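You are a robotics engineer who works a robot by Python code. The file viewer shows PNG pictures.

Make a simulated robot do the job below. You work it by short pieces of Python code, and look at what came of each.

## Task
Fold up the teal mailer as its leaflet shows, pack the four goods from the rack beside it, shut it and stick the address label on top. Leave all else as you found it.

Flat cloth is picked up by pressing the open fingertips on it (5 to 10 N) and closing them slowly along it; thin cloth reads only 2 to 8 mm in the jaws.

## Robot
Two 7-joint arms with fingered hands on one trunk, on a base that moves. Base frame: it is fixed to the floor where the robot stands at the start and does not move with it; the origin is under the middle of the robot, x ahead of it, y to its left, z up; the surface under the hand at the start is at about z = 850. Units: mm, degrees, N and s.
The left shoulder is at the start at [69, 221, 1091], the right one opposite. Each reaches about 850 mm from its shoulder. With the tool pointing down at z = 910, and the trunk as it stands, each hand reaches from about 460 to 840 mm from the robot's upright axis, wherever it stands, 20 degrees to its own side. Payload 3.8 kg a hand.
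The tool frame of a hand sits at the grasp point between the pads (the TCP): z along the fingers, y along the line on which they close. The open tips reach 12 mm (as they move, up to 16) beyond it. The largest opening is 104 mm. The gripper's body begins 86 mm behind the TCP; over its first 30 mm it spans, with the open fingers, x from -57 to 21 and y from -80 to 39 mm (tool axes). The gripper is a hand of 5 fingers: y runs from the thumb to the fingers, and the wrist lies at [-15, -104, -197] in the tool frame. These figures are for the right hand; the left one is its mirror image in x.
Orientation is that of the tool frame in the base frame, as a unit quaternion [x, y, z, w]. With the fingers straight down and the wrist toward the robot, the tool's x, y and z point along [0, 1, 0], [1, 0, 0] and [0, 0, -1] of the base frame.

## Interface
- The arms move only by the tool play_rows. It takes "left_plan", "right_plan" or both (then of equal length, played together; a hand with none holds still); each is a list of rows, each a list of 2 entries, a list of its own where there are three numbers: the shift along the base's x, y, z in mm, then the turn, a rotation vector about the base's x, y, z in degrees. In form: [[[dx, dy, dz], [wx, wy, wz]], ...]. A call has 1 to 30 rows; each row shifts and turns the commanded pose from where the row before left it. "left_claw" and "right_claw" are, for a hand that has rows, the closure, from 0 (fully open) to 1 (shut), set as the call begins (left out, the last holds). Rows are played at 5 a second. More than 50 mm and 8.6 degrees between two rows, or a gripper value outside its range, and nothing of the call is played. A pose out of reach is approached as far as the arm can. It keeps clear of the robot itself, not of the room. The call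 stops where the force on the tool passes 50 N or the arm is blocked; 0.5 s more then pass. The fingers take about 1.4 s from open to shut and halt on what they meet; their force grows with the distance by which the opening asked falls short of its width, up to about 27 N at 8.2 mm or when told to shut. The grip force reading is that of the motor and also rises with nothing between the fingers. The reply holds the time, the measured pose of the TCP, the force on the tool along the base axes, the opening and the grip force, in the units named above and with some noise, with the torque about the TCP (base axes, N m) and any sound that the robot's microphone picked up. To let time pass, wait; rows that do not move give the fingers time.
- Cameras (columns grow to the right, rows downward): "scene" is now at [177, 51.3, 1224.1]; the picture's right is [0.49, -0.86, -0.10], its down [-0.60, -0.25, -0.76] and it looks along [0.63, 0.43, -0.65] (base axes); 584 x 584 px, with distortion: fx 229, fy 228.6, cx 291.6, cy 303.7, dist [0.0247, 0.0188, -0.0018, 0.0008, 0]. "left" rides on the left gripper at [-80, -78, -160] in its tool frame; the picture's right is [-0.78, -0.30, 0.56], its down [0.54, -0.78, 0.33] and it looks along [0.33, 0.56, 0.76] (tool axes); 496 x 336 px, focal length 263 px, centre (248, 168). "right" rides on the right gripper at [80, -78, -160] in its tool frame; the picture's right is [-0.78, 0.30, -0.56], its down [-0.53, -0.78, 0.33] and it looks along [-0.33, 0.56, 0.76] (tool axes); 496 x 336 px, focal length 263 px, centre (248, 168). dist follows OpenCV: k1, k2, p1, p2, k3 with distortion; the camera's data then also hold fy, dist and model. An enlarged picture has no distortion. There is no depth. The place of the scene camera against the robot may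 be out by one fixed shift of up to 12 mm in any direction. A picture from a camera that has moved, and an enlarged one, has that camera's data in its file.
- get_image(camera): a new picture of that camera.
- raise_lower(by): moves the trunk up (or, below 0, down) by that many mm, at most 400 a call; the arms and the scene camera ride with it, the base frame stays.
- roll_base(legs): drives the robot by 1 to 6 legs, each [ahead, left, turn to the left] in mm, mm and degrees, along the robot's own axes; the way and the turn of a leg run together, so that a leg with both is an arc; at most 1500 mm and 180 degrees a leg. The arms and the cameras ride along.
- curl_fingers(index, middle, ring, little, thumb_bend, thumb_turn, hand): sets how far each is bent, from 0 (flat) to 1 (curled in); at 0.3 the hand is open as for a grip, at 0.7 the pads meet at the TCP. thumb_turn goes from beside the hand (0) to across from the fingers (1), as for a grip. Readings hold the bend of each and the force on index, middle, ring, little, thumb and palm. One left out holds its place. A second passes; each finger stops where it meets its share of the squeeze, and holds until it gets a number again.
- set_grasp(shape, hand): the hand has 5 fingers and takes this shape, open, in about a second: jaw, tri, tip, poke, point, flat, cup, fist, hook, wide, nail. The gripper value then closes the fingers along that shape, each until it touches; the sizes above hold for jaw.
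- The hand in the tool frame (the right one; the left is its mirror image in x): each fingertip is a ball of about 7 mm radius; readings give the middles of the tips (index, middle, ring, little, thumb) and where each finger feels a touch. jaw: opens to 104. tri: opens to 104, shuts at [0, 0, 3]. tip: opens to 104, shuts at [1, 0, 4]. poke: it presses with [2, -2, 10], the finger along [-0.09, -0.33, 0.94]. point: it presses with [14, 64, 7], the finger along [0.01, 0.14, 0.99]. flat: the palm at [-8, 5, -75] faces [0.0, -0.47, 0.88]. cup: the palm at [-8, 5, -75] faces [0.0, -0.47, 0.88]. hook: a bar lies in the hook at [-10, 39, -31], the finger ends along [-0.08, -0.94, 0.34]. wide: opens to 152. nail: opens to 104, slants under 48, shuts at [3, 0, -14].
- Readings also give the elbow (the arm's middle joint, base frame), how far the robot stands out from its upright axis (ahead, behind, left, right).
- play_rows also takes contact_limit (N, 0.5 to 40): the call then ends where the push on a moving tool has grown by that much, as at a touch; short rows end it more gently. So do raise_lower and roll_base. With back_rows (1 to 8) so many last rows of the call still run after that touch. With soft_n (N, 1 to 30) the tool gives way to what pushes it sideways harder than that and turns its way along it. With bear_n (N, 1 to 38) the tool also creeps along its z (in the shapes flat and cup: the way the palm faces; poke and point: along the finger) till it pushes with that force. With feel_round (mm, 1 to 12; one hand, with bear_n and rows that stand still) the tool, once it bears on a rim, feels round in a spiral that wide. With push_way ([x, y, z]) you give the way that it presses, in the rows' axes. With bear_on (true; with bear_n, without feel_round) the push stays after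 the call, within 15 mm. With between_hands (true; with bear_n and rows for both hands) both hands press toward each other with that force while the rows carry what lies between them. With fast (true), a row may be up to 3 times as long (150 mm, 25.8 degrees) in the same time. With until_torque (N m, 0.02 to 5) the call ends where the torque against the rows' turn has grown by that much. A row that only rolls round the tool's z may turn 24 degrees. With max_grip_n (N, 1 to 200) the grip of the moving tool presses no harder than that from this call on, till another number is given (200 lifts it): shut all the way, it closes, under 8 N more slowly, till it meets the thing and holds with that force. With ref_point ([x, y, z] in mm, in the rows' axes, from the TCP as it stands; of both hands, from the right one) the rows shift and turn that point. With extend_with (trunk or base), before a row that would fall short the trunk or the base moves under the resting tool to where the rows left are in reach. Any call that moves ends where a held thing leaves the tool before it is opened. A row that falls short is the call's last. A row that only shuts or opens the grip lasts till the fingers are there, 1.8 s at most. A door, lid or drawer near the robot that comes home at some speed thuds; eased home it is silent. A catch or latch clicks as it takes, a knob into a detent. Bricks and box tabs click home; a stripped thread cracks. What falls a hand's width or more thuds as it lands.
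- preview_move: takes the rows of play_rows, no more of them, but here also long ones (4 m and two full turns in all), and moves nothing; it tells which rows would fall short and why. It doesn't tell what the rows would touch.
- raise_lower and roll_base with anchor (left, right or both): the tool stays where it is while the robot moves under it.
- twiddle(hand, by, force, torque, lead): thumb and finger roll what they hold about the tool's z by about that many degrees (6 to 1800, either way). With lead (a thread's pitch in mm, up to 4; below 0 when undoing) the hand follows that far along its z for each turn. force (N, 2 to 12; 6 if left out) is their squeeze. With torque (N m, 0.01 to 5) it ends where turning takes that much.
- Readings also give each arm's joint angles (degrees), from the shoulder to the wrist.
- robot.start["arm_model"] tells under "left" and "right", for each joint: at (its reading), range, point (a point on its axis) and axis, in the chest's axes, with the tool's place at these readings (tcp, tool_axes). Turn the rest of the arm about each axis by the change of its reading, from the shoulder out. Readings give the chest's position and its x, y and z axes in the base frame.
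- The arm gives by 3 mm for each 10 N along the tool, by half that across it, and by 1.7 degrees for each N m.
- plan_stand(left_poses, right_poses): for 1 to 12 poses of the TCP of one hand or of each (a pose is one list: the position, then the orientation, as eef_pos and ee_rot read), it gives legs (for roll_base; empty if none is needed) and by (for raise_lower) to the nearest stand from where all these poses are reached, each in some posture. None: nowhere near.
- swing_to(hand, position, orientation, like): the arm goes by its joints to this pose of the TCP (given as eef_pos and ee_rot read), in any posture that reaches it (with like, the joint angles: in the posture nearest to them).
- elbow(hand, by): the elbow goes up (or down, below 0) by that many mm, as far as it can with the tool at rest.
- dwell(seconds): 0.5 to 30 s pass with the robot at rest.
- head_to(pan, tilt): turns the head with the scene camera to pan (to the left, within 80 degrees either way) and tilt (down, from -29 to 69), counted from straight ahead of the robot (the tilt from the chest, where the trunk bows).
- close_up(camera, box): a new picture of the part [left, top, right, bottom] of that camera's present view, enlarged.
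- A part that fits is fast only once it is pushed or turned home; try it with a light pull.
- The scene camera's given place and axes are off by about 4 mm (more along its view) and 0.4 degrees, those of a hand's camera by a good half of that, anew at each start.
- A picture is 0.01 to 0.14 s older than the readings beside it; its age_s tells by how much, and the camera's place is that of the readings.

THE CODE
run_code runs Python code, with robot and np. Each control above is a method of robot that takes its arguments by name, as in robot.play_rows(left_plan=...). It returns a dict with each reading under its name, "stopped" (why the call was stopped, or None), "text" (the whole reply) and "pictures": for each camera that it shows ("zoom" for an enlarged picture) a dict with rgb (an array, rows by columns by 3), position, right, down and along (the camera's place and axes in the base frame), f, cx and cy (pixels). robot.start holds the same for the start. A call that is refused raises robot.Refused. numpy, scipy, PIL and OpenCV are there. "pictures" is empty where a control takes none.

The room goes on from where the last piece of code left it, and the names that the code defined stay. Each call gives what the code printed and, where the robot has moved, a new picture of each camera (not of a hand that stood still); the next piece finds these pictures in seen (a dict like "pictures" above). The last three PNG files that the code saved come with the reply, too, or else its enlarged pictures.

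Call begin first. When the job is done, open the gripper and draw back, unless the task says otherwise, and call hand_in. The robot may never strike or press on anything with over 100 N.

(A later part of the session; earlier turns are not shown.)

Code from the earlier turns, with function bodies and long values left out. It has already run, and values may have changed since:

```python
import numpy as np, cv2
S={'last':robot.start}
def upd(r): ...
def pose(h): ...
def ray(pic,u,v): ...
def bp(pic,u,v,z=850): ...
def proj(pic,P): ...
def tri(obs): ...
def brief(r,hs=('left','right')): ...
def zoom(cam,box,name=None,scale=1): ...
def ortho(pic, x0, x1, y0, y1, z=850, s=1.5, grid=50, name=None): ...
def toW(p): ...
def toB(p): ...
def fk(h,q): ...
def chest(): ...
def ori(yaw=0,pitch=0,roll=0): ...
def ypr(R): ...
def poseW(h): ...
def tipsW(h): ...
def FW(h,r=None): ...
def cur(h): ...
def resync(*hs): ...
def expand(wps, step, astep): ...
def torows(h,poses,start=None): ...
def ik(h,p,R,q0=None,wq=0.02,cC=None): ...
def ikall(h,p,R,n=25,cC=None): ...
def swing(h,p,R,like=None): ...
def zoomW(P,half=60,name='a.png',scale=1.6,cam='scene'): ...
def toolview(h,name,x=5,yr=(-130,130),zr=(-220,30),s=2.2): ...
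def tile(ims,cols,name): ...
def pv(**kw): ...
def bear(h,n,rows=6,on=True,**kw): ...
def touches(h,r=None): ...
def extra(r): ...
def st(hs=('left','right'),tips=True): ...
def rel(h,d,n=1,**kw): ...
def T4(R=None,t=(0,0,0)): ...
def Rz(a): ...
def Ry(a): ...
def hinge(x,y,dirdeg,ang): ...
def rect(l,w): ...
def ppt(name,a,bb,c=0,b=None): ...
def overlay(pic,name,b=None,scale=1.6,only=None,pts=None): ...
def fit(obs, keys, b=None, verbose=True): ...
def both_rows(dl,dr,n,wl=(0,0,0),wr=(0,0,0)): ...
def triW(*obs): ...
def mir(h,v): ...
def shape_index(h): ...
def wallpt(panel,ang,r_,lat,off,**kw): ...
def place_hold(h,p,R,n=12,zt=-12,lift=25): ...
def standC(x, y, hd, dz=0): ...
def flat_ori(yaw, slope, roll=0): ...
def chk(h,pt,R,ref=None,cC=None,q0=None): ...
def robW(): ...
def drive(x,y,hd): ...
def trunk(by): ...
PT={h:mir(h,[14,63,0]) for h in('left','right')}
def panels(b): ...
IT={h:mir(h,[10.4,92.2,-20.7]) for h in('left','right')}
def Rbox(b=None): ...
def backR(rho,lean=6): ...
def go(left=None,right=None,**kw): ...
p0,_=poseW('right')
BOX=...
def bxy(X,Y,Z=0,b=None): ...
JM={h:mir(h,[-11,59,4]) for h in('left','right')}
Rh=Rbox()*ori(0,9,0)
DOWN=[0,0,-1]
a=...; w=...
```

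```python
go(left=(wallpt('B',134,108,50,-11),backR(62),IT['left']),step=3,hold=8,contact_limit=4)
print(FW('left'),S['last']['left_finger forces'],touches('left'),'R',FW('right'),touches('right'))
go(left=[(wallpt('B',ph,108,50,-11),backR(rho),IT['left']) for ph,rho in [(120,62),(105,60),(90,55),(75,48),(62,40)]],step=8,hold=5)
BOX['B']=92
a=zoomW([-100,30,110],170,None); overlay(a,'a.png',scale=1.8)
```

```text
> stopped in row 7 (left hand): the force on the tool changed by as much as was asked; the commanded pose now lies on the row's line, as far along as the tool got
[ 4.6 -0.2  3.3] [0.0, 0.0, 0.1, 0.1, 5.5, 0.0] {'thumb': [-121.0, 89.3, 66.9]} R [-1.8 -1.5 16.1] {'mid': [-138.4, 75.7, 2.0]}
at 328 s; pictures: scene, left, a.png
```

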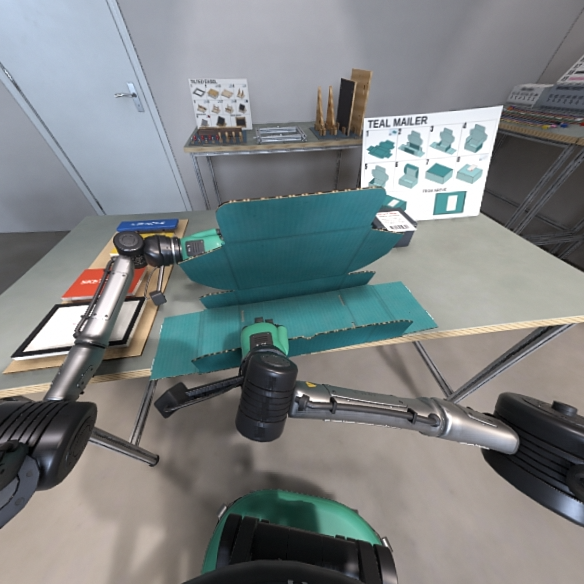

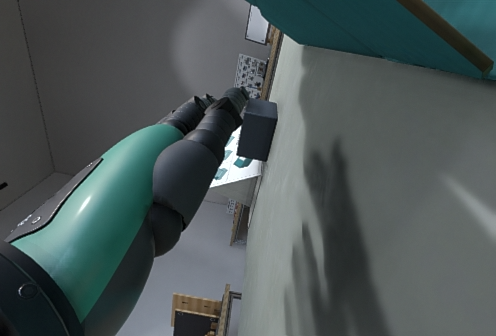

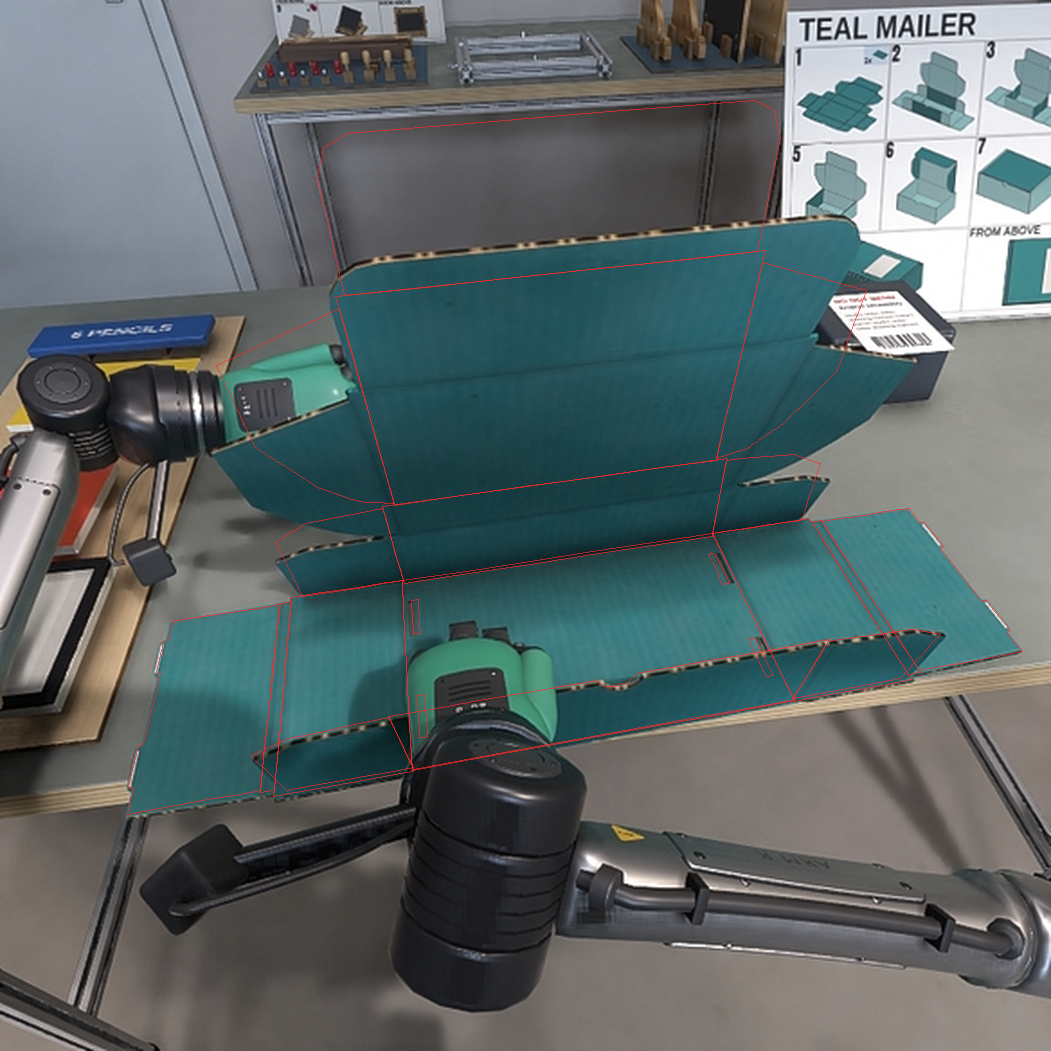

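```python
BOX=fit([(a,1.8,[('B',80.5,124,0,384,537),('BL',77,-62,0,275,562),('BR',77,62,0,830,479),('lid',159,115.5,0,347,391),('lid',159,-115.5,0,815,337),('DL',71,-127,0,211,453),('DR',71,127,0,917,361),('tuck',75,92,0,371,263),('tuck',75,-92,0,826,215)])],['B','lid','tuck'])
w=[([20,260,130],backR(30,-5),IT['left']),([-40,300,190],ori(-70,20,0),IT['left'])]
if pv(left=w):
    go(left=w); upd(robot.set_grasp(shape='point',hand='left'))
Rp=ori(-50,35,0)
w=[([-170,230,200],Rp,PT['left']),(ppt('lid',70,85,35),Rp,PT['left'])]
print(w[1][0]); pv(left=w); st()
```

```text
{'B': 110.3, 'lid': 3.2, 'tuck': -2.1} res px [  1.  -2.   0.   2.  -0.   3.  -6.   5.  -5.   1.  -0.  -2.  -8.   0. -14.   1.  -4.   2.]
PV 10 rows: every row is in reach
[-122.5   79.5  127.3]
PV 8 rows: left hand would fall short: row 4, 5, 6, 7, 8 (row 4: joint 4 at its end (1 is at the shoulder); short by 6.0 mm and 1.0 degrees; the last pose is in reach with the trunk moved by 50.0 mm; with extend_with the robot looks for a place from which the rows are in reach)
t 331.8 
  left p [-57.1 378.1 137.9] ypr [-70.7  20.3   0.5] F [-0.1  0.1  0.6] w 0.0 ff [0.1, 0.0, 0.0, 0.0, 0.0, 0.0] q [10, 54, 35, 94, 104, -95, -55]
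     idx [-51.1 316.3 160.7] mid [-56.8 406.1 187.9] ring [-44.3 413.9 189.8] lit [-34.1 419.5 192.3] thumb [-69.5 352.5 174.7] touch {}
  right p [-202.    81.     0.9] ypr [ 3.4 11.  -0.2] F [-1.9 -0.9 14.1] w 100.8 ff [0.0, 14.5, 0.0, 0.0, 0.1, 0.6] q [54, 13, -80, 122, 3, -96, 68]
     idx [-145.4   90.2    9.8] mid [-142.5   73.7    9.4] ring [-141.2   56.6   13.2] lit [-148.4   41.1   30.7] thumb [-260.7   76.7  -12. ] touch {'mid': [-138.7, 75.9, 2.2]}
at 332 s; pictures: scene, left
```

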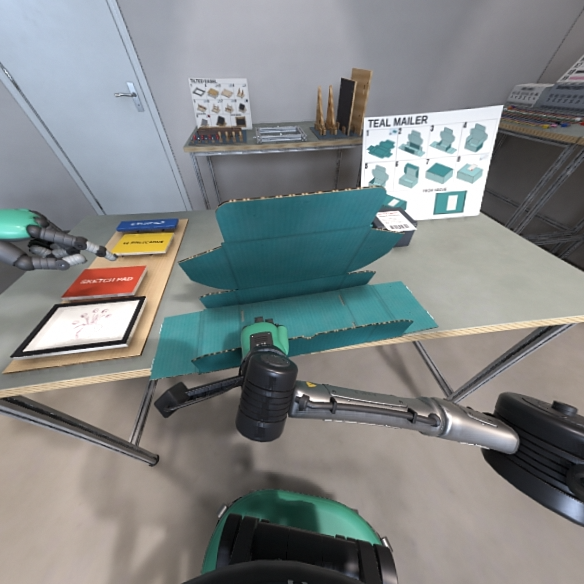

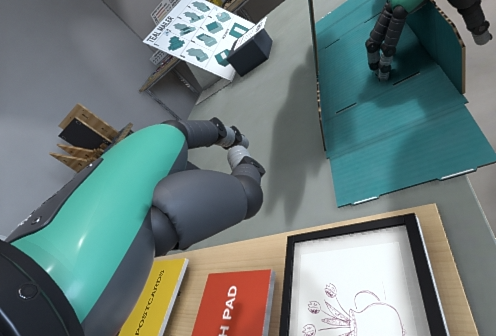

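```python
BOX.update(lid=4,tuck=0)
resync(); p0,_=poseW('right')
Rp=ori(45,20,0)
JR={h:mir(h,[-28,60,0]) for h in('left','right')}
w=[(p0+[-3,0,25],None),(p0+[-15,-30,105],None),([-215,-30,240],Rp,JR['right'])]
def lidpt(B,s,lat,off,lid=None):
    b=dict(BOX); b['B']=B
    if lid is not None: b['lid']=lid
    return ppt('lid',s,lat,off,b)
w2=[(lidpt(B,175,0,9),Rp,JR['right']) for B in (112,104,96,88,82)]
if pv(right=w+w2):
    go(right=w)
    for wp in w2:
        go(right=wp,step=8); print(FW('right'),S['last']['right_finger forces'],touches('right'))
    go(right=(lidpt(104,175,0,9),Rp,JR['right']),step=10,hold=3)
    BOX['B']=90
    a=zoomW([-100,30,110],170,None); overlay(a,'a.png',scale=1.8)
```

```text
PV 15 rows: right hand would fall short: row 6, 7, 8, 9 (row 6: joint 4 at its end (1 is at the shoulder); short by 24.0 mm and 6.0 degrees; another posture of the arm reaches the last pose; with extend_with the robot looks for a place from which the rows are in reach)
at 332 s; pictures: scene
```

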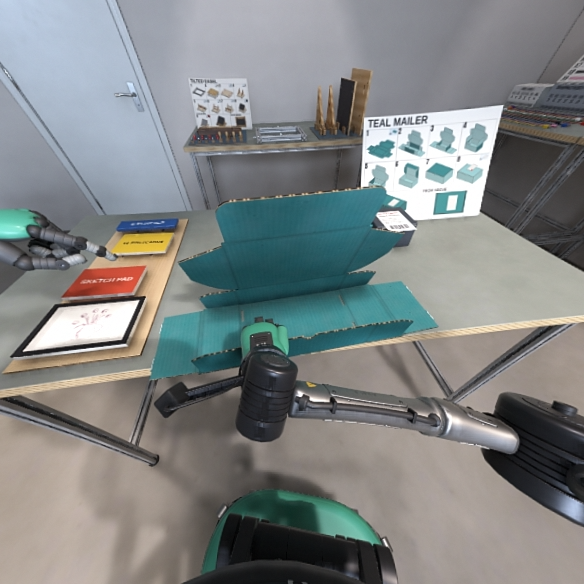

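```python
go(right=[(p0+[-3,0,25],None),(p0+[-5,-15,110],None)],step=15)
drive(-680,-5,0); upd(robot.head_to(pan=0,tilt=36)); st()
Rp=ori(45,20,0)
w=[([-205,-10,230],Rp,JR['right'])]
BOX['B']=110
w2=[(lidpt(B,175,0,9),Rp,JR['right']) for B in (112,104,96,88,82)]
if pv(right=w+w2):
    go(right=w)
    for wp in w2:
        go(right=wp,step=8); print(FW('right'),S['last']['right_finger forces'],touches('right'))
    go(right=(lidpt(104,175,0,9),Rp,JR['right']),step=10,hold=3)
    BOX['B']=90
    a=zoomW([-100,30,110],150,None); overlay(a,'a.png',scale=1.8)
```

```text
!! off target right 8.1 2.2
robot [-676.4   -3.8   -0.3]
t 337.2 
  left p [-243.5  432.7  137.8] ypr [-55.4  20.2   0.4] F [-0.1 -0.4  0.4] w 0.0 ff [0.0, 0.0, 0.0, 0.0, 0.0, 0.0] q [10, 54, 35, 94, 104, -95, -55]
     idx [-221.2  375.8  158.7] mid [-251.1  459.9  190.1] ring [-239.9  471.2  193.9] lit [-232.1  480.1  197.1] thumb [-246.7  405.8  173.2] touch {}
  right p [-308.8   91.9  102.2] ypr [18.6  8.8 -0.3] F [-0.5 -0.5 -0.2] w 101.5 ff [0.1, 0.0, 0.0, 0.0, 0.1, 0.0] q [65, 10, -70, 128, 20, -109, 66]
     idx [-256.3  115.8  108.9] mid [-249.4  100.3  107.6] ring [-243.2   84.5  112.3] lit [-245.5   67.8  130. ] thumb [-364.7   72.1   91.5] touch {}
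PV 10 rows: every row is in reach
[-0.1 -1.  -0.3] [0.1, 0.0, 0.0, 0.0, 0.0, 0.0] {}
[ 0.  -0.6 -0.1] [0.0, 0.0, 0.0, 0.1, 0.1, 0.1] {}
[-0.2  0.5  0.1] [0.0, 0.0, 0.0, 0.2, 0.1, 0.1] {}
[-0.1 -0.6  0. ] [0.1, 0.1, 0.1, 0.2, 0.0, 0.0] {}
[0.7 0.1 0.5] [0.0, 0.0, 0.0, 0.3, 0.0, 0.0] {}
at 350 s; pictures: scene, right, left, a.png
```

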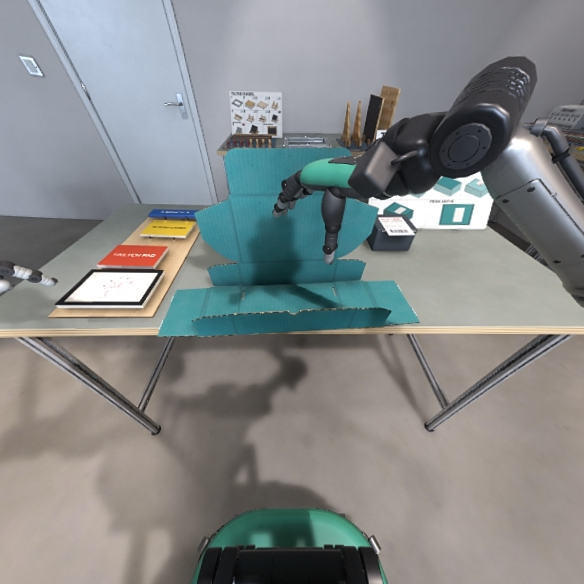

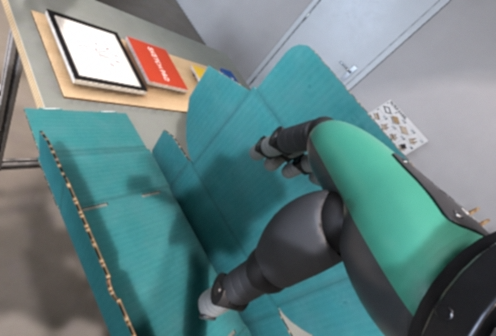

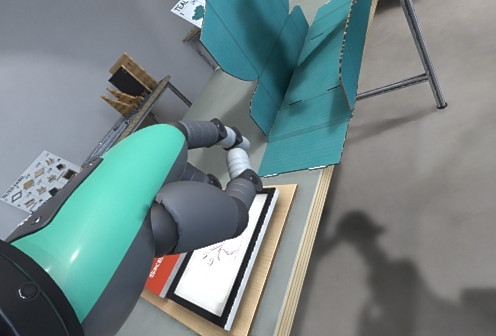

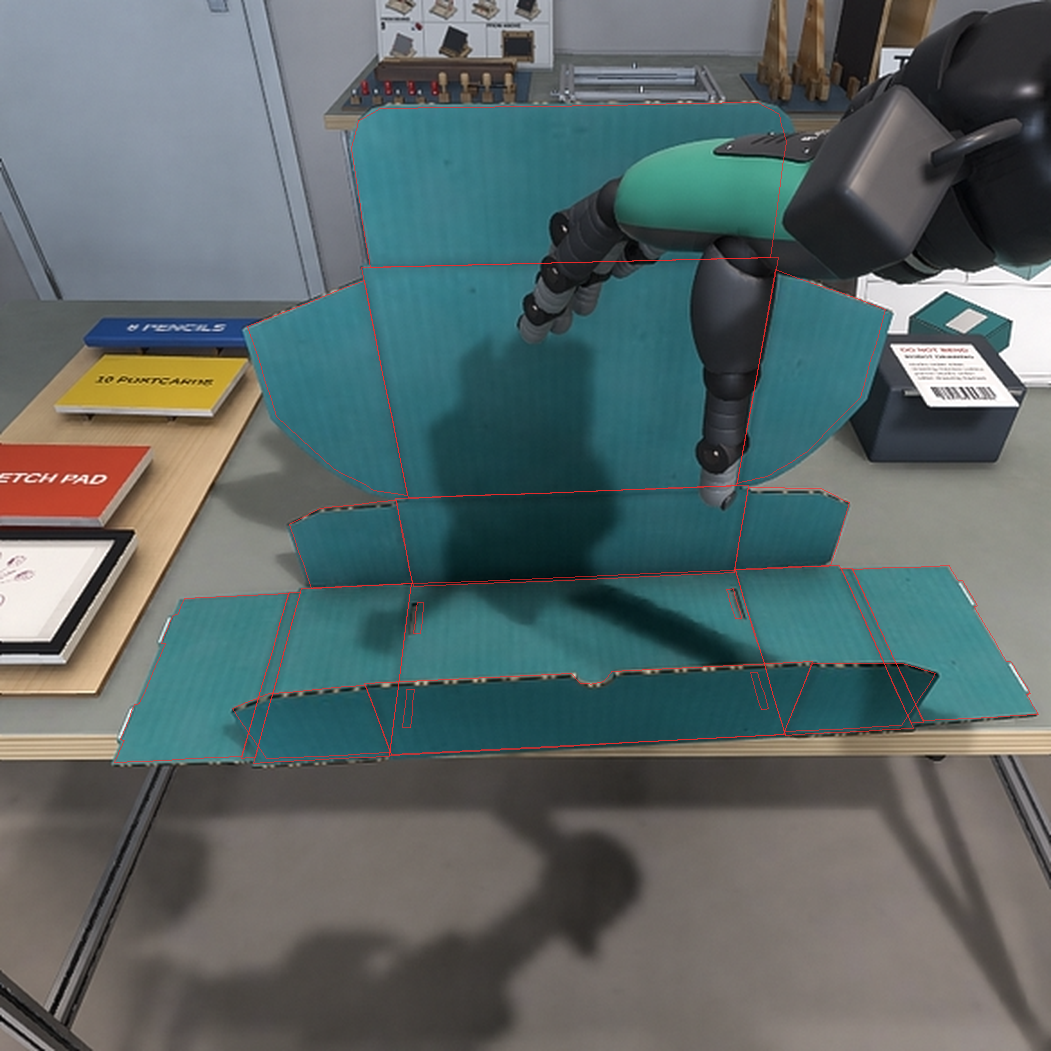

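```python
BOX.update(B=91,lid=3)
upd(robot.set_grasp(shape='point',hand='right')); upd(robot.set_grasp(shape='wide',hand='left'))
Rf=Rbox()*ori(28,35,0); RL=Rbox()*ori(-89,-1,0)
wr=[([-255,-60,150],Rf,PT['right']),(wallpt('F',70,66,15,-9),Rf,PT['right'])]
wl=[(bxy(-30,270,150),Rbox()*ori(-80,0,0)),(bxy(4,15,130),RL)]
if pv(left=wl,right=wr):
    go(right=wr); go(left=wl)
    go(left=(bxy(6,15,14),RL),step=10,contact_limit=3); st('left')
    go(left=(bxy(6,15,-10),RL),step=2,contact_limit=3,quiet=True); bear('left',14); st()
    a=zoomW([-120,0,60],120,None); overlay(a,'a.png',scale=1.8)
```

```text
PV 11 rows: right hand would fall short: row 3, 4, 5 (row 3: joint 4 at its end (1 is at the shoulder); short by 11.0 mm and 1.0 degrees; another posture of the arm reaches the last pose; with extend_with the robot looks for a place from which the rows are in reach)
at 353 s; pictures: scene, right, left
```

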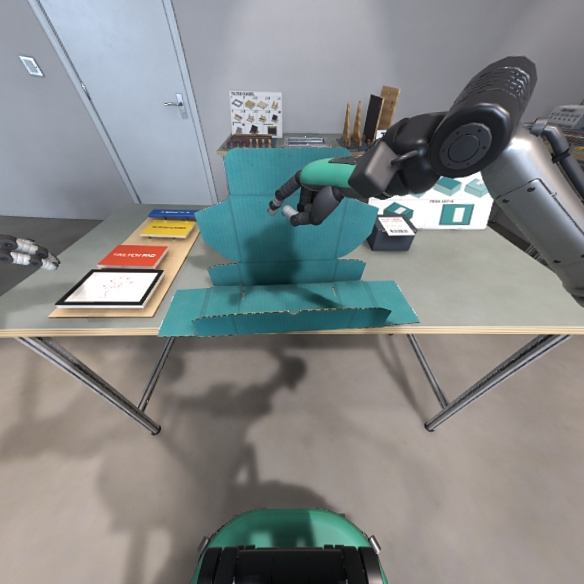

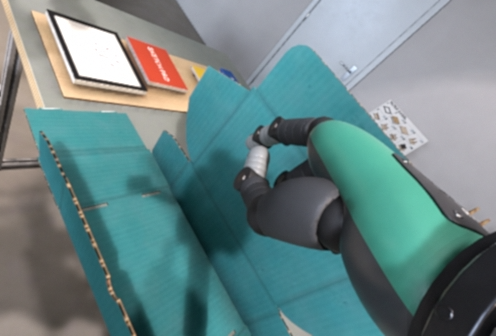

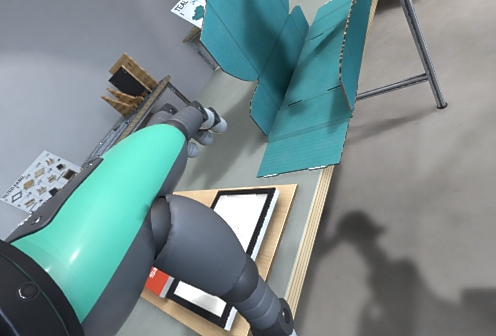

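```python
Rf=Rbox()*ori(20,35,0)
wr=[([-205,10,135],Rf,PT['right']),(wallpt('F',62,75,10,-9),Rf,PT['right']),(wallpt('F',66,66,10,-9),Rf,PT['right'])]
if pv(right=wr) and pv(left=wl):
    go(right=wr); go(left=wl)
    go(left=(bxy(6,15,14),RL),step=10,contact_limit=3); st('left')
    go(left=(bxy(6,15,-10),RL),step=2,contact_limit=3,quiet=True); bear('left',14); st()
    a=zoomW([-120,0,60],120,None); overlay(a,'a.png',scale=1.8)
```

```text
PV 7 rows: right hand would fall short: row 4, 5, 6 (row 4: joint 4 at its end (1 is at the shoulder); short by 24.0 mm and 4.0 degrees; another posture of the arm reaches the last pose; with extend_with the robot looks for a place from which the rows are in reach)
at 353 s; pictures: scene, left
```

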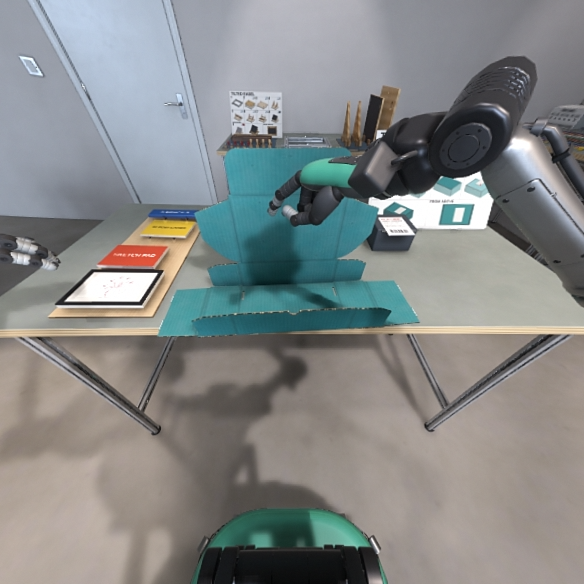

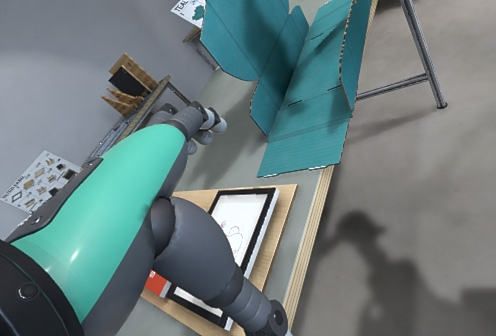

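```python
drive(-700,0,0); trunk(50); upd(robot.head_to(pan=0,tilt=42))
wr=[([-205,10,135],Rf,PT['right']),(wallpt('F',66,78,10,-9),Rf,PT['right']),(wallpt('F',68,66,10,-9),Rf,PT['right'])]
if pv(right=wr) and pv(left=wl):
    go(right=wr); go(left=wl)
    go(left=(bxy(6,15,14),RL),step=10,contact_limit=3); st('left')
    go(left=(bxy(6,15,-10),RL),step=2,contact_limit=3,quiet=True); bear('left',14); st()
    a=zoomW([-120,0,60],120,None); overlay(a,'a.png',scale=1.8)
```

```text
robot [-696.8    2.3    0.1]
chest [-701.2   -0.4  341.7]
PV 8 rows: every row is in reach
PV 11 rows: every row is in reach
t 368.3 
  left p [-108.6    9.4   15. ] ypr [-85.6  -1.1   0.1] F [-1.4  0.6  0. ] w 152.1 ff [0.0, 0.0, 0.0, 0.0, 0.0, 0.0] q [61, 6, -37, 52, 65, -81, -61]
     idx [-108.9  -72.7   27.9] mid [-91.5 -72.8  26.8] ring [-74.6 -71.4  29.9] lit [-56.6 -65.6  51.4] thumb [-115.9   92.4   32.4] touch {}
t 372.8 
  left p [-107.4    9.1   -5. ] ypr [-85.6   0.6   0.6] F [-1.3  3.2 14.1] w 152.2 ff [0.1, 11.2, 0.0, 0.0, 2.2, 0.0] q [60, 6, -36, 50, 66, -78, -65]
     idx [-107.8  -72.5   10.3] mid [-90.2 -73.5  10.3] ring [-73.6 -71.1  12.7] lit [-55.8 -64.7  34.3] thumb [-114.4   92.7   10.7] touch {'mid': [-93.7, -78.0, 3.0], 'thumb': [-113.6, 93.2, 2.8]}
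  right p [-270.1  -56.3   23.4] ypr [23.6 35.1 -0.4] F [ 0.8 -0.1  0.1] w 0.0 ff [0.0, 0.0, 0.1, 0.1, 0.0, 0.1] q [4, 44, -41, 131, -21, -40, 54]
     idx [-229.7  -23.3   58.7] mid [-301.8  -81.    65.9] ring [-300.5  -95.5   68.1] lit [-298.7 -108.4   73.1] thumb [-269.2  -36.    63.9] touch {}
at 373 s; pictures: scene, right, left, a.png
```

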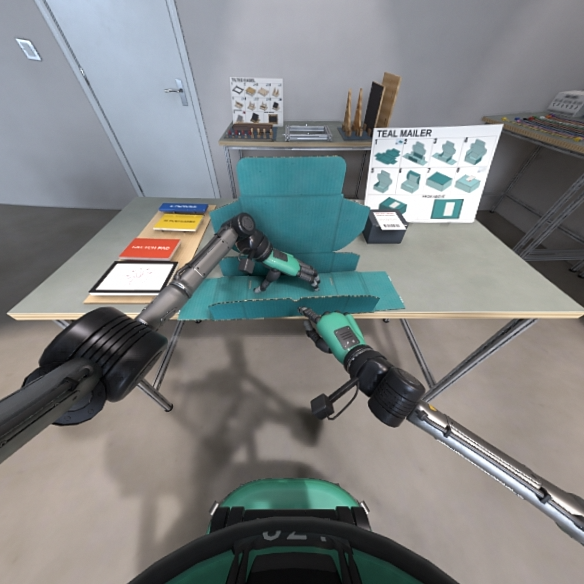

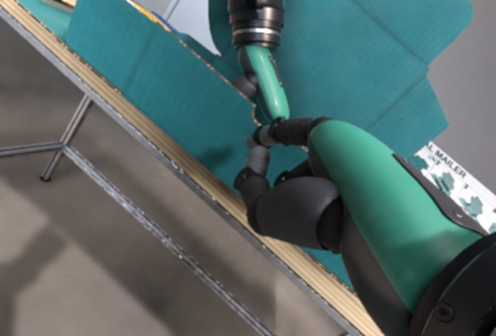

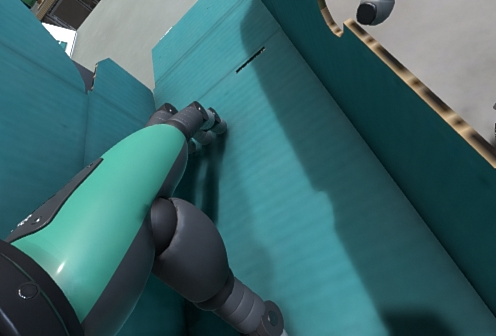

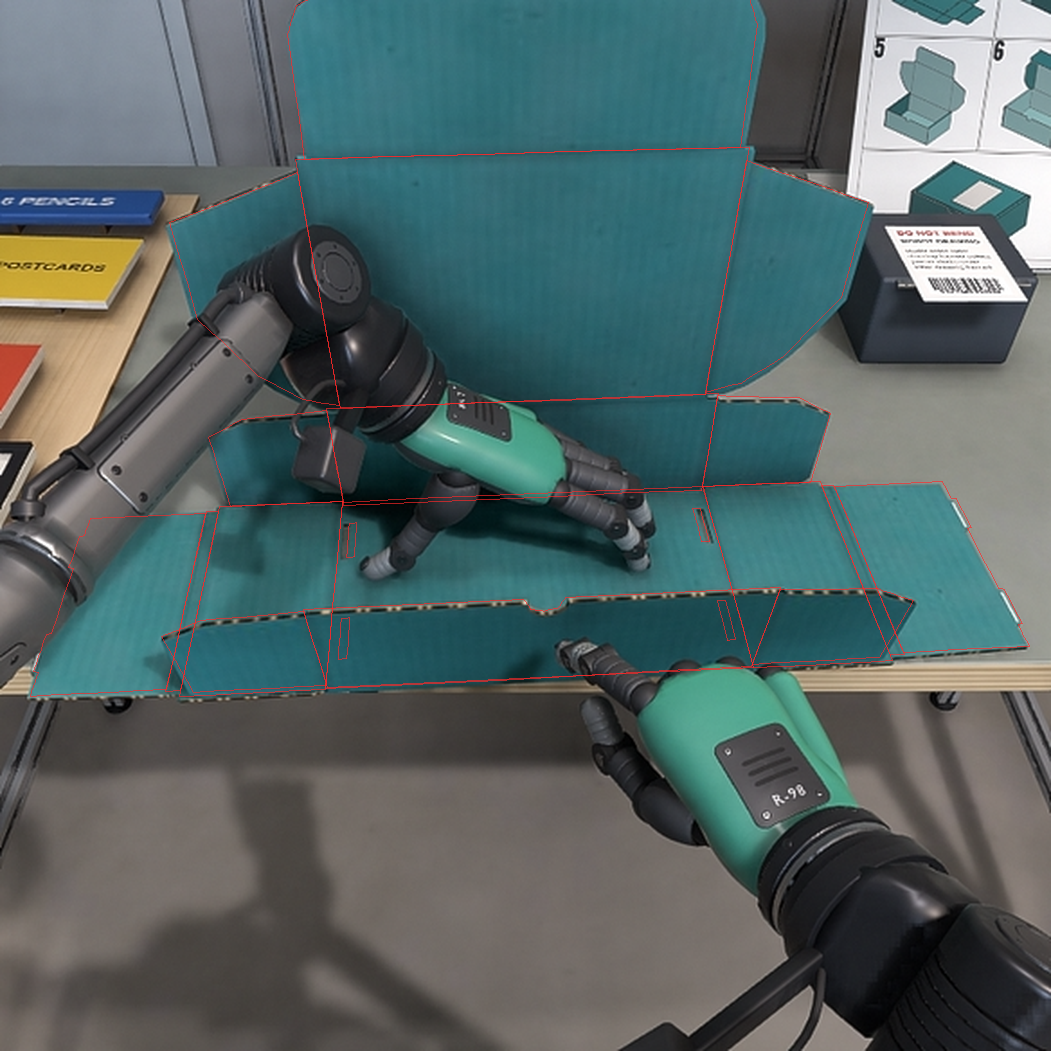

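```python
def toBox(p,b=None):
    b=b or BOX; return Rbox(b).inv().apply(np.array(p,float)-[b['x'],b['y'],0])
for ph in [85,100,112,122,130,136,141]:
    go(right=(wallpt('F',ph,64,22,-8.5),Rf,PT['right']),step=5)
    t=touches('right'); ang=None
    if 'idx' in t:
        q=toBox(t['idx']); ang=180-np.degrees(np.arctan2(q[2]-1.5,q[0]+82))
    print(ph,FW('right'),S['last']['right_finger forces'],t,ang,'L',FW('left'),S['last']['left_finger forces'])
    if sum(S['last']['right_finger forces'])>9: break
BOX['F']=139
pl=robot.get_image(camera='left')['pictures']['left']; i1=overlay(pl,None,scale=1.6,only=['F','base'])
go(right=[(wallpt('F',ph,64,22,-8.5),Rf,PT['right']) for ph in (125,105,85,70)],step=8,hold=3)
BOX['F']=95
pl=robot.get_image(camera='left')['pictures']['left']; i2=overlay(pl,None,scale=1.6,only=['F','base']); tile([i1,i2],2,'b.png')
a=zoomW([-120,0,60],120,None); overlay(a,'a.png',scale=1.8)
```

```text
85 [-0.8 -0.6 -0.3] [0.7, 0.0, 0.0, 0.1, 0.0, 0.0] {'idx': [-201.0, -35.3, 63.5]} 81.49798670941462 L [-2.5  4.  17.1] [0.0, 12.4, 0.0, 0.0, 3.7, 0.0]
100 [-0.4 -0.2  0.4] [1.3, 0.1, 0.0, 0.1, 0.1, 0.0] {'idx': [-183.7, -32.6, 64.3]} 97.40697454605998 L [-1.9  2.1 13.2] [0.0, 11.4, 0.1, 0.1, 2.0, 0.1]
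112 [-1.3 -0.7 -0.2] [1.6, 0.0, 0.0, 0.0, 0.0, 0.0] {'idx': [-169.3, -31.6, 66.3]} 109.22561603071016 L [-1.   2.2 13.6] [0.0, 11.3, 0.0, 0.0, 2.1, 0.0]
122 [-2.3  0.   1.8] [2.9, 0.1, 0.0, 0.0, 0.0, 0.0] {'idx': [-160.4, -32.7, 60.8]} 117.91286784433167 L [-0.1  1.8 13.2] [0.0, 11.2, 0.0, 0.1, 2.1, 0.0]
130 [-4.  -0.2  1.2] [4.5, 0.1, 0.0, 0.1, 0.1, 0.1] {'idx': [-151.3, -33.2, 53.0]} 128.15942733547882 L [-0.6  2.5 13.8] [0.1, 11.3, 0.0, 0.0, 1.9, 0.0]
136 [-5.7 -0.4  0.6] [6.3, 0.0, 0.0, 0.1, 0.0, 0.0] {'idx': [-147.0, -31.4, 52.3]} 131.45253094926414 L [ 0.2  2.3 13.9] [0.0, 11.1, 0.0, 0.0, 2.1, 0.0]
141 [-6.4 -1.2  2.3] [5.9, 0.1, 0.0, 0.0, 0.0, 0.0] {'idx': [-141.9, -30.4, 51.9]} 134.7834604159411 L [ 1.8  1.6 11.7] [0.1, 11.1, 0.0, 0.0, 1.5, 0.1]
at 384 s; pictures: scene, right, b.png, a.png
```

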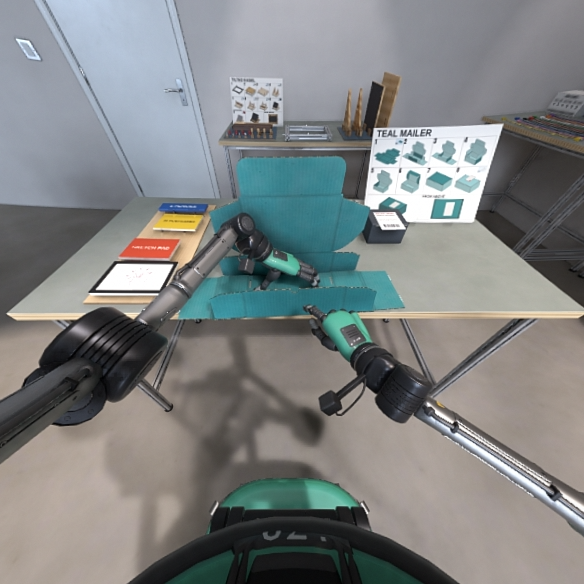

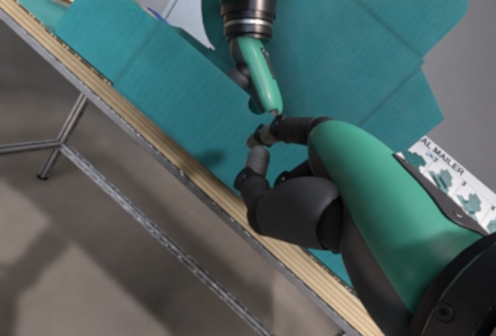

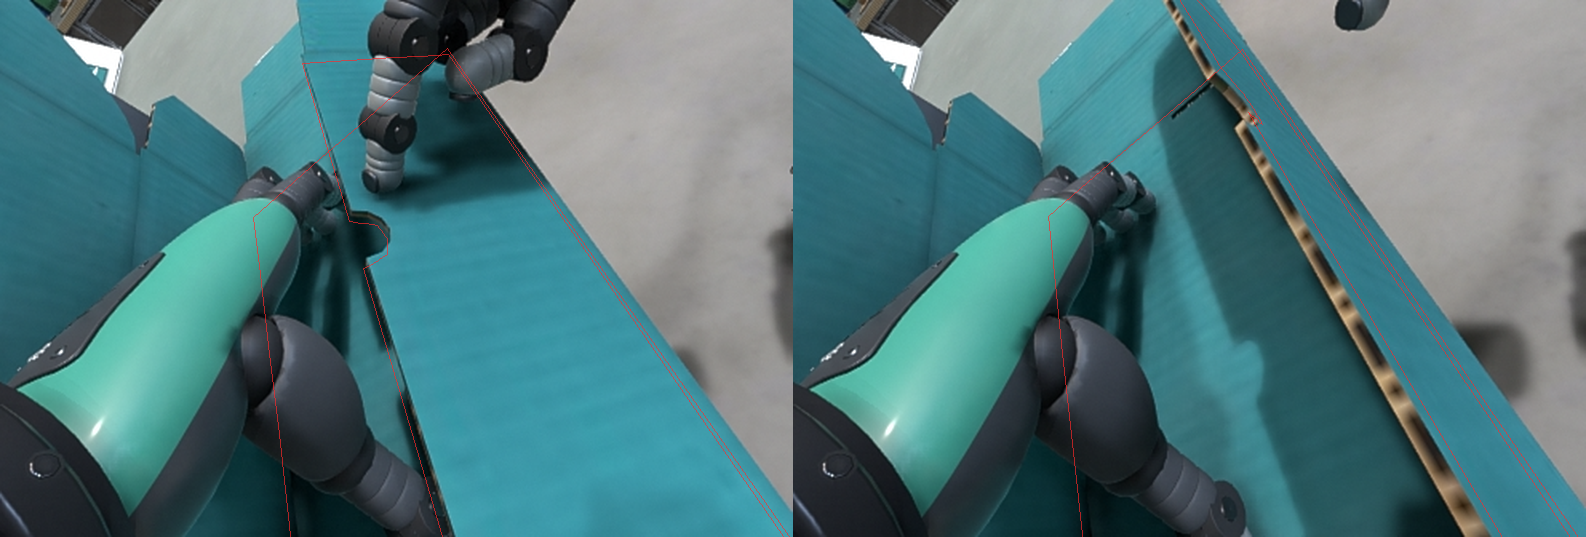

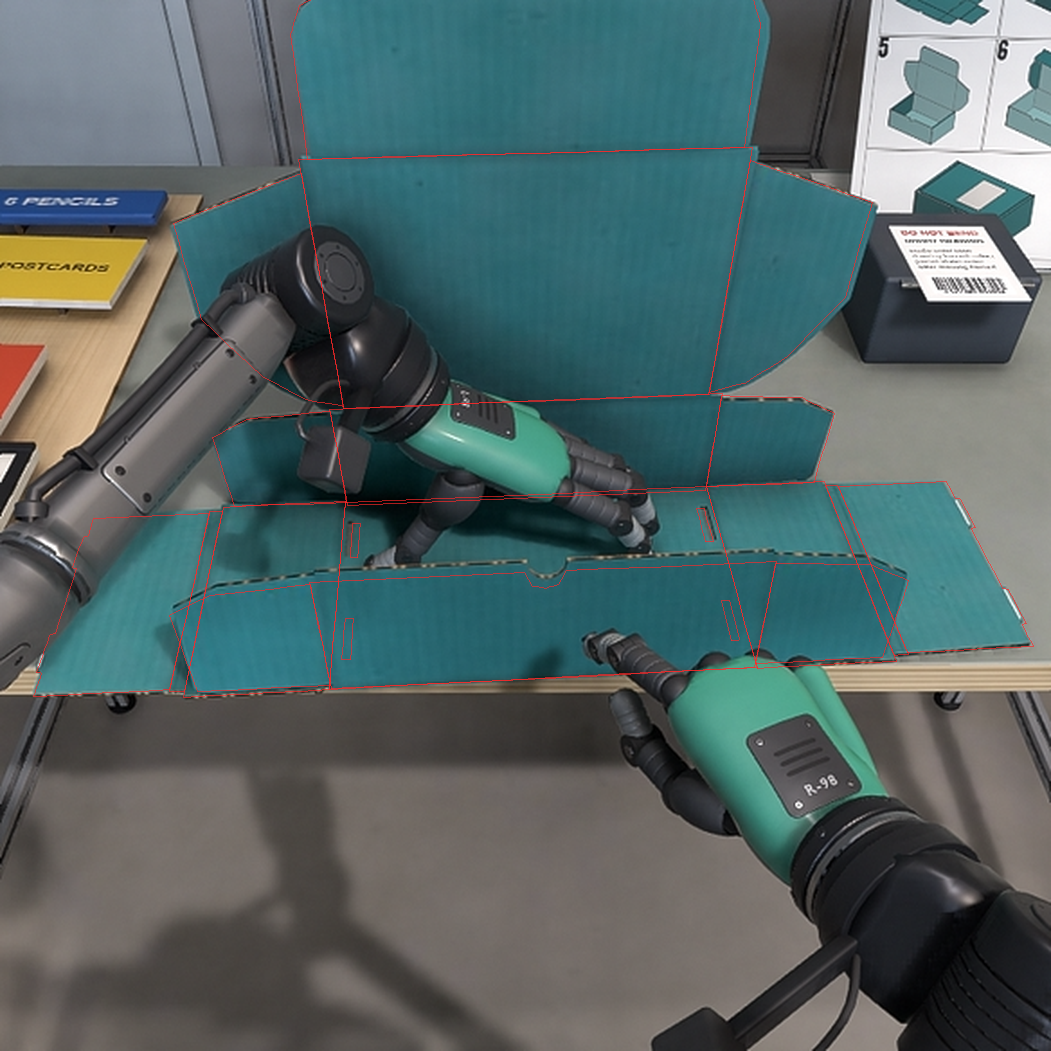

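```python
from matplotlib.path import Path as MPath
BODY=[('palm',(x,y,z),17) for x in(8,-15,-40) for y,z in((15,-93),(-12,-108),(-38,-123))]+[('flange',(-15,-58,-138),35),('flange',(-15,-80,-165),38),('wrist',(-15,-104,-197),50),('cam',(80,-78,-160),22),('cam',(40,-78,-160),10)]
def chain(name,pts,rs,n=2):
    out=[]
    for i in range(len(pts)-1):
        for k in range(n): out.append((name if (i,k)!=(0,0) else name+'_tip',tuple(np.array(pts[i])+(np.array(pts[i+1])-np.array(pts[i]))*k/n),rs[i]+(rs[i+1]-rs[i])*k/n))
    out.append((name,pts[-1],rs[-1])); return out
CURL=chain('mid',[(-9,-7,-57),(-10,-3,-37),(-11,22,-38),(-11,32,-85)],[7,8,9,11])+chain('ring',[(-25,-10,-62),(-26,-5,-42),(-28,20,-42),(-28,30,-87)],[7,8,9,11])+chain('lit',[(-37,-10,-67),(-40,-8,-47),(-44,15,-48),(-46,22,-90)],[7,8,9,11])
IDXP=chain('idx',[(14,63,0),(13,60,-14),(11,53,-38),(6,30,-83)],[7,8,9,11])
SH={'point':BODY+CURL+IDXP+chain('th',[(18,31,-27),(16,8,-24),(14,-20,-50),(10,-25,-75),(8,-30,-98)],[8,9,11,15,12])}
def seg_d(p,a,b):
    ab=b-a; t=np.clip(((p-a)@ab)/(ab@ab),0,1); return np.linalg.norm(p-a-np.outer(t,ab),axis=1)
OBST={'disp':((135,-392,0),(243,-268,76)),'label':((102,-371,70),(140,-288,78)),'rack':((-165,318,0),(425,545,7)),'frame':((-140,333,0),(-5,522,33)),'pad':((5,366,0),(112,516,34)),'pc':((180,333,0),(290,486,31)),'pen':((318,336,0),(378,518,33)),'table':((-180,-760,-22),(480,760,0))}
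def clear(h,shape,p,R,b=None,skip=('idx_tip',),thr=6,ign=()):
    sp=[s for s in SH[shape] if s[0] not in skip]
    C=p+R.apply(np.array([mir(h,s[1]) for s in sp])); rr=np.array([s[2] for s in sp]); out=[]
    for k,(M,poly) in panels(b or BOX).items():
        if k.startswith('slot') or k in ign: continue
        L=(np.linalg.inv(M)@np.c_[C,np.ones(len(C))].T).T[:,:3]; poly=np.array(poly,float)
        ins=MPath(poly).contains_points(L[:,:2])
        d2=np.min([seg_d(L[:,:2],poly[i],poly[(i+1)%len(poly)]) for i in range(len(poly))],0); d2[ins]=0
        d=np.hypot(d2,np.maximum(np.abs(L[:,2])-1.5,0))-rr; i=np.argmin(d)
        if d[i]<thr: out.append('%s-%s:%.0f'%(sp[i][0],k,d[i]))
    for k,(lo,hi) in OBST.items():
        if k in ign: continue
        d=np.linalg.norm(np.maximum(np.maximum(np.array(lo)-C,C-np.array(hi)),0),axis=1)-rr; i=np.argmin(d)
        if d[i]<thr+4: out.append('%s-%s:%.0f'%(sp[i][0],k,d[i]))
    return out
def tcp(wp):
    p,R=np.array(wp[0],float),wp[1]; return (p-R.apply(wp[2]) if len(wp)>2 and wp[2] is not None else p),R
EARS={'FL':1,'FR':-1,'BL':-1,'BR':1}
def earpt(k,psi,e=62,s=24,off=-8.5,**kw):
    b=dict(BOX); b[k]=psi; b.update(kw); return ppt(k,e,EARS[k]*s,off,b)
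BOX.update(F=90)
def ear_path(h,k,angs,yaws,pitch=20):
    sg=1 if h=='right' else -1; w=[]
    for psi,yw in zip(angs,yaws):
        wp=(earpt(k,psi),Rbox()*ori(sg*yw,pitch,0),PT[h]); w.append(wp); b=dict(BOX); b[k]=max(psi,0)
        print(k,psi,yw,toBox(wp[0]).round(),clear(h,'point',*tcp(wp),b=b))
    return w
angs=[-15,0,20,40,60,80,100,115,128,136]
wFR=ear_path('right','FR',angs,[20,20,25,35,50,65,80,88,92,95])
wBR=ear_path('right','BR',angs,[100,100,100,95,88,78,66,56,48,44])
```

```text
Traceback (most recent call last):
  File "code57", line 2, in <module>
    from matplotlib.path import Path as MPath
ModuleNotFoundError: No module named 'matplotlib'
at 384 s; pictures: none, as the robot has not moved
```

```python
BODY=[('palm',(x,y,z),17) for x in(8,-15,-40) for y,z in((15,-93),(-12,-108),(-38,-123))]+[('flange',(-15,-58,-138),35),('flange',(-15,-80,-165),38),('wrist',(-15,-104,-197),50),('cam',(80,-78,-160),22),('cam',(40,-78,-160),10)]
def chain(name,pts,rs,n=2):
    out=[]
    for i in range(len(pts)-1):
        for k in range(n): out.append((name if (i,k)!=(0,0) else name+'_tip',tuple(np.array(pts[i])+(np.array(pts[i+1])-np.array(pts[i]))*k/n),rs[i]+(rs[i+1]-rs[i])*k/n))
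    out.append((name,pts[-1],rs[-1])); return out
CURL=chain('mid',[(-9,-7,-57),(-10,-3,-37),(-11,22,-38),(-11,32,-85)],[7,8,9,11])+chain('ring',[(-25,-10,-62),(-26,-5,-42),(-28,20,-42),(-28,30,-87)],[7,8,9,11])+chain('lit',[(-37,-10,-67),(-40,-8,-47),(-44,15,-48),(-46,22,-90)],[7,8,9,11])
IDXP=chain('idx',[(14,63,0),(13,60,-14),(11,53,-38),(6,30,-83)],[7,7.5,9,11])
SH={'point':BODY+CURL+IDXP+chain('th',[(18,31,-27),(16,8,-24),(14,-20,-50),(10,-25,-75),(8,-30,-98)],[8,9,11,15,12])}
OBST={'disp':((135,-392,0),(243,-268,76)),'label':((102,-371,70),(140,-288,78)),'rack':((-165,318,0),(425,545,7)),'frame':((-140,333,0),(-5,522,33)),'pad':((5,366,0),(112,516,34)),'pc':((180,333,0),(290,486,31)),'pen':((318,336,0),(378,518,33)),'table':((-180,-760,-22),(480,760,0))}
def clear(h,shape,p,R,b=None,skip=('idx_tip',),thr=6,ign=()):
    sp=[s for s in (SH[shape] if isinstance(shape,str) else shape) if s[0] not in skip]
    C=p+R.apply(np.array([mir(h,s[1]) for s in sp])); rr=np.array([s[2] for s in sp]); out=[]
    for k,(M,poly) in panels(b or BOX).items():
        if k.startswith('slot') or k in ign: continue
        L=(np.linalg.inv(M)@np.c_[C,np.ones(len(C))].T).T[:,:3]; poly=np.array(poly,np.float32)
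        d2=np.array([max(0,-cv2.pointPolygonTest(poly,(float(x),float(y)),True)) for x,y,_ in L])
        d=np.hypot(d2,np.maximum(np.abs(L[:,2])-1.5,0))-rr; i=np.argmin(d)
        if d[i]<thr: out.append('%s-%s:%.0f'%(sp[i][0],k,d[i]))
    for k,(lo,hi) in OBST.items():
        if k in ign: continue
        d=np.linalg.norm(np.maximum(np.maximum(np.array(lo)-C,C-np.array(hi)),0),axis=1)-rr; i=np.argmin(d)
        if d[i]<thr+4: out.append('%s-%s:%.0f'%(sp[i][0],k,d[i]))
    return out
def tcp(wp):
    p,R=np.array(wp[0],float),wp[1]; return (p-R.apply(wp[2]) if len(wp)>2 and wp[2] is not None else p),R
EARS={'FL':1,'FR':-1,'BL':-1,'BR':1}
def earpt(k,psi,e=62,s=24,off=-8.5,**kw):
    b=dict(BOX); b[k]=psi; b.update(kw); return ppt(k,e,EARS[k]*s,off,b)
BOX.update(F=90)
def ear_path(h,k,angs,yaws,pitch=20):
    sg=1 if h=='right' else -1; w=[]
    for psi,yw in zip(angs,yaws):
        wp=(earpt(k,psi),Rbox()*ori(sg*yw,pitch,0),PT[h]); w.append(wp); b=dict(BOX); b[k]=max(psi,0)
        print(k,psi,yw,toBox(wp[0]).round(),clear(h,'point',*tcp(wp),b=b))
    return w
angs=[-15,0,20,40,60,80,100,115,128,136]
wFR=ear_path('right','FR',angs,[20,20,25,35,50,65,80,88,92,95])
wBR=ear_path('right','BR',angs,[100,100,100,95,88,78,66,56,48,44])
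```

```text
FR -15 20 [-106. -182.   26.] []
FR 0 20 [ -91. -186.   26.] ['idx-FR:3']
FR 20 25 [ -69. -185.   26.] ['idx-FR:3']
FR 40 35 [ -49. -177.   26.] ['idx-FR:4']
FR 60 50 [ -33. -162.   26.] ['idx-FR:4']
FR 80 65 [ -22. -143.   26.] ['idx-FR:4']
FR 100 80 [ -19. -122.   26.] ['idx-FR:3']
FR 115 88 [ -22. -106.   26.] ['idx-FR:3']
FR 128 92 [-28. -93.  26.] ['idx-FR:3']
FR 136 95 [-33. -85.  26.] ['idx-FR:3']
BR -15 100 [ 106. -182.   26.] []
BR 0 100 [  90. -186.   26.] ['idx-BR:1']
BR 20 100 [  68. -185.   25.] ['idx-BR:2']
BR 40 95 [  48. -177.   25.] ['idx-BR:3']
BR 60 88 [  32. -162.   25.] ['idx-BR:3']
BR 80 78 [  22. -143.   24.] ['idx-BR:3']
BR 100 66 [  19. -122.   24.] ['idx-BR:4']
BR 115 56 [  22. -106.   24.] ['idx-BR:4']
BR 128 48 [ 27. -93.  25.] ['idx-BR:4']
BR 136 44 [ 32. -85.  25.] ['idx-BR:3']
at 384 s; pictures: none, as the robot has not moved
```

```python
resync('left'); p0,_=poseW('left')
go(left=[(p0+[0,0,18],None),(bxy(2,50,13),RL)],step=10,quiet=True)
go(left=(bxy(2,50,-10),RL),step=2,contact_limit=3,quiet=True); bear('left',14)
Ri=Rbox()*ori(80,0,0)
w=[(bxy(-110,-90,115),Rbox()*ori(45,20,0),PT['right']),(bxy(-45,-110,115),Ri,PT['right']),(bxy(-45,-110,66),Ri,PT['right'])]
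w2=[(wallpt('F',86,66,110,8.5),Ri,PT['right']),(bxy(-55,-110,68),Ri,PT['right']),(bxy(-55,-130,115),Ri,PT['right']),(bxy(-125,-170,115),Rbox()*ori(35,20,0),PT['right'])]
if pv(right=w+w2):
    go(right=w); go(right=w2[0],step=3); st('right'); go(right=w2[1:]); st()
    a=zoomW([-120,-40,60],120,None); overlay(a,'a.png',scale=1.8)
```

```text
!! off target left 8.9 2.4
PV 21 rows: every row is in reach
t 394.8 
  right p [-177.2 -185.7   67.8] ypr [83.4 -0.  -0.1] F [0.9 0.4 0.8] w 0.2 ff [0.7, 0.0, 0.1, 0.0, 0.0, 0.0] q [66, 49, -60, 85, 101, -74, -57]
     idx [-182.9 -121.6   68.2] mid [-168.  -194.2  124.9] ring [-154.5 -198.3  129.3] lit [-142.  -199.8  135.4] thumb [-191.6 -153.2   95.9] touch {'idx': [-190.3, -124.9, 81.9]}
t 397.5 
  left p [-113.2   43.8   -3.6] ypr [-85.6   0.5   0.5] F [ 0.3  2.4 14.8] w 152.1 ff [0.1, 14.6, 0.0, 0.0, 0.0, 0.1] q [57, 10, -35, 55, 66, -81, -65]
     idx [-112.5  -39.6   12.4] mid [-96.4 -38.5   9.9] ring [-79.3 -36.5  13.9] lit [-61.5 -30.1  35.4] thumb [-120.   128.1   11.4] touch {'mid': [-97.9, -42.8, 4.2]}
  right p [-264.8 -231.5   94. ] ypr [38.2 20.2  0. ] F [-0.2  0.2  0.5] w 0.2 ff [0.0, 0.0, 0.0, 0.1, 0.1, 0.0] q [45, 94, -58, 130, 82, -16, -2]
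     idx [-226.7 -185.2  115.4] mid [-279.3 -256.1  145. ] ring [-273.8 -269.4  148.3] lit [-267.6 -280.6  153.9] thumb [-261.  -205.6  131. ] touch {}
at 397 s; pictures: scene, right, left, a.png
```

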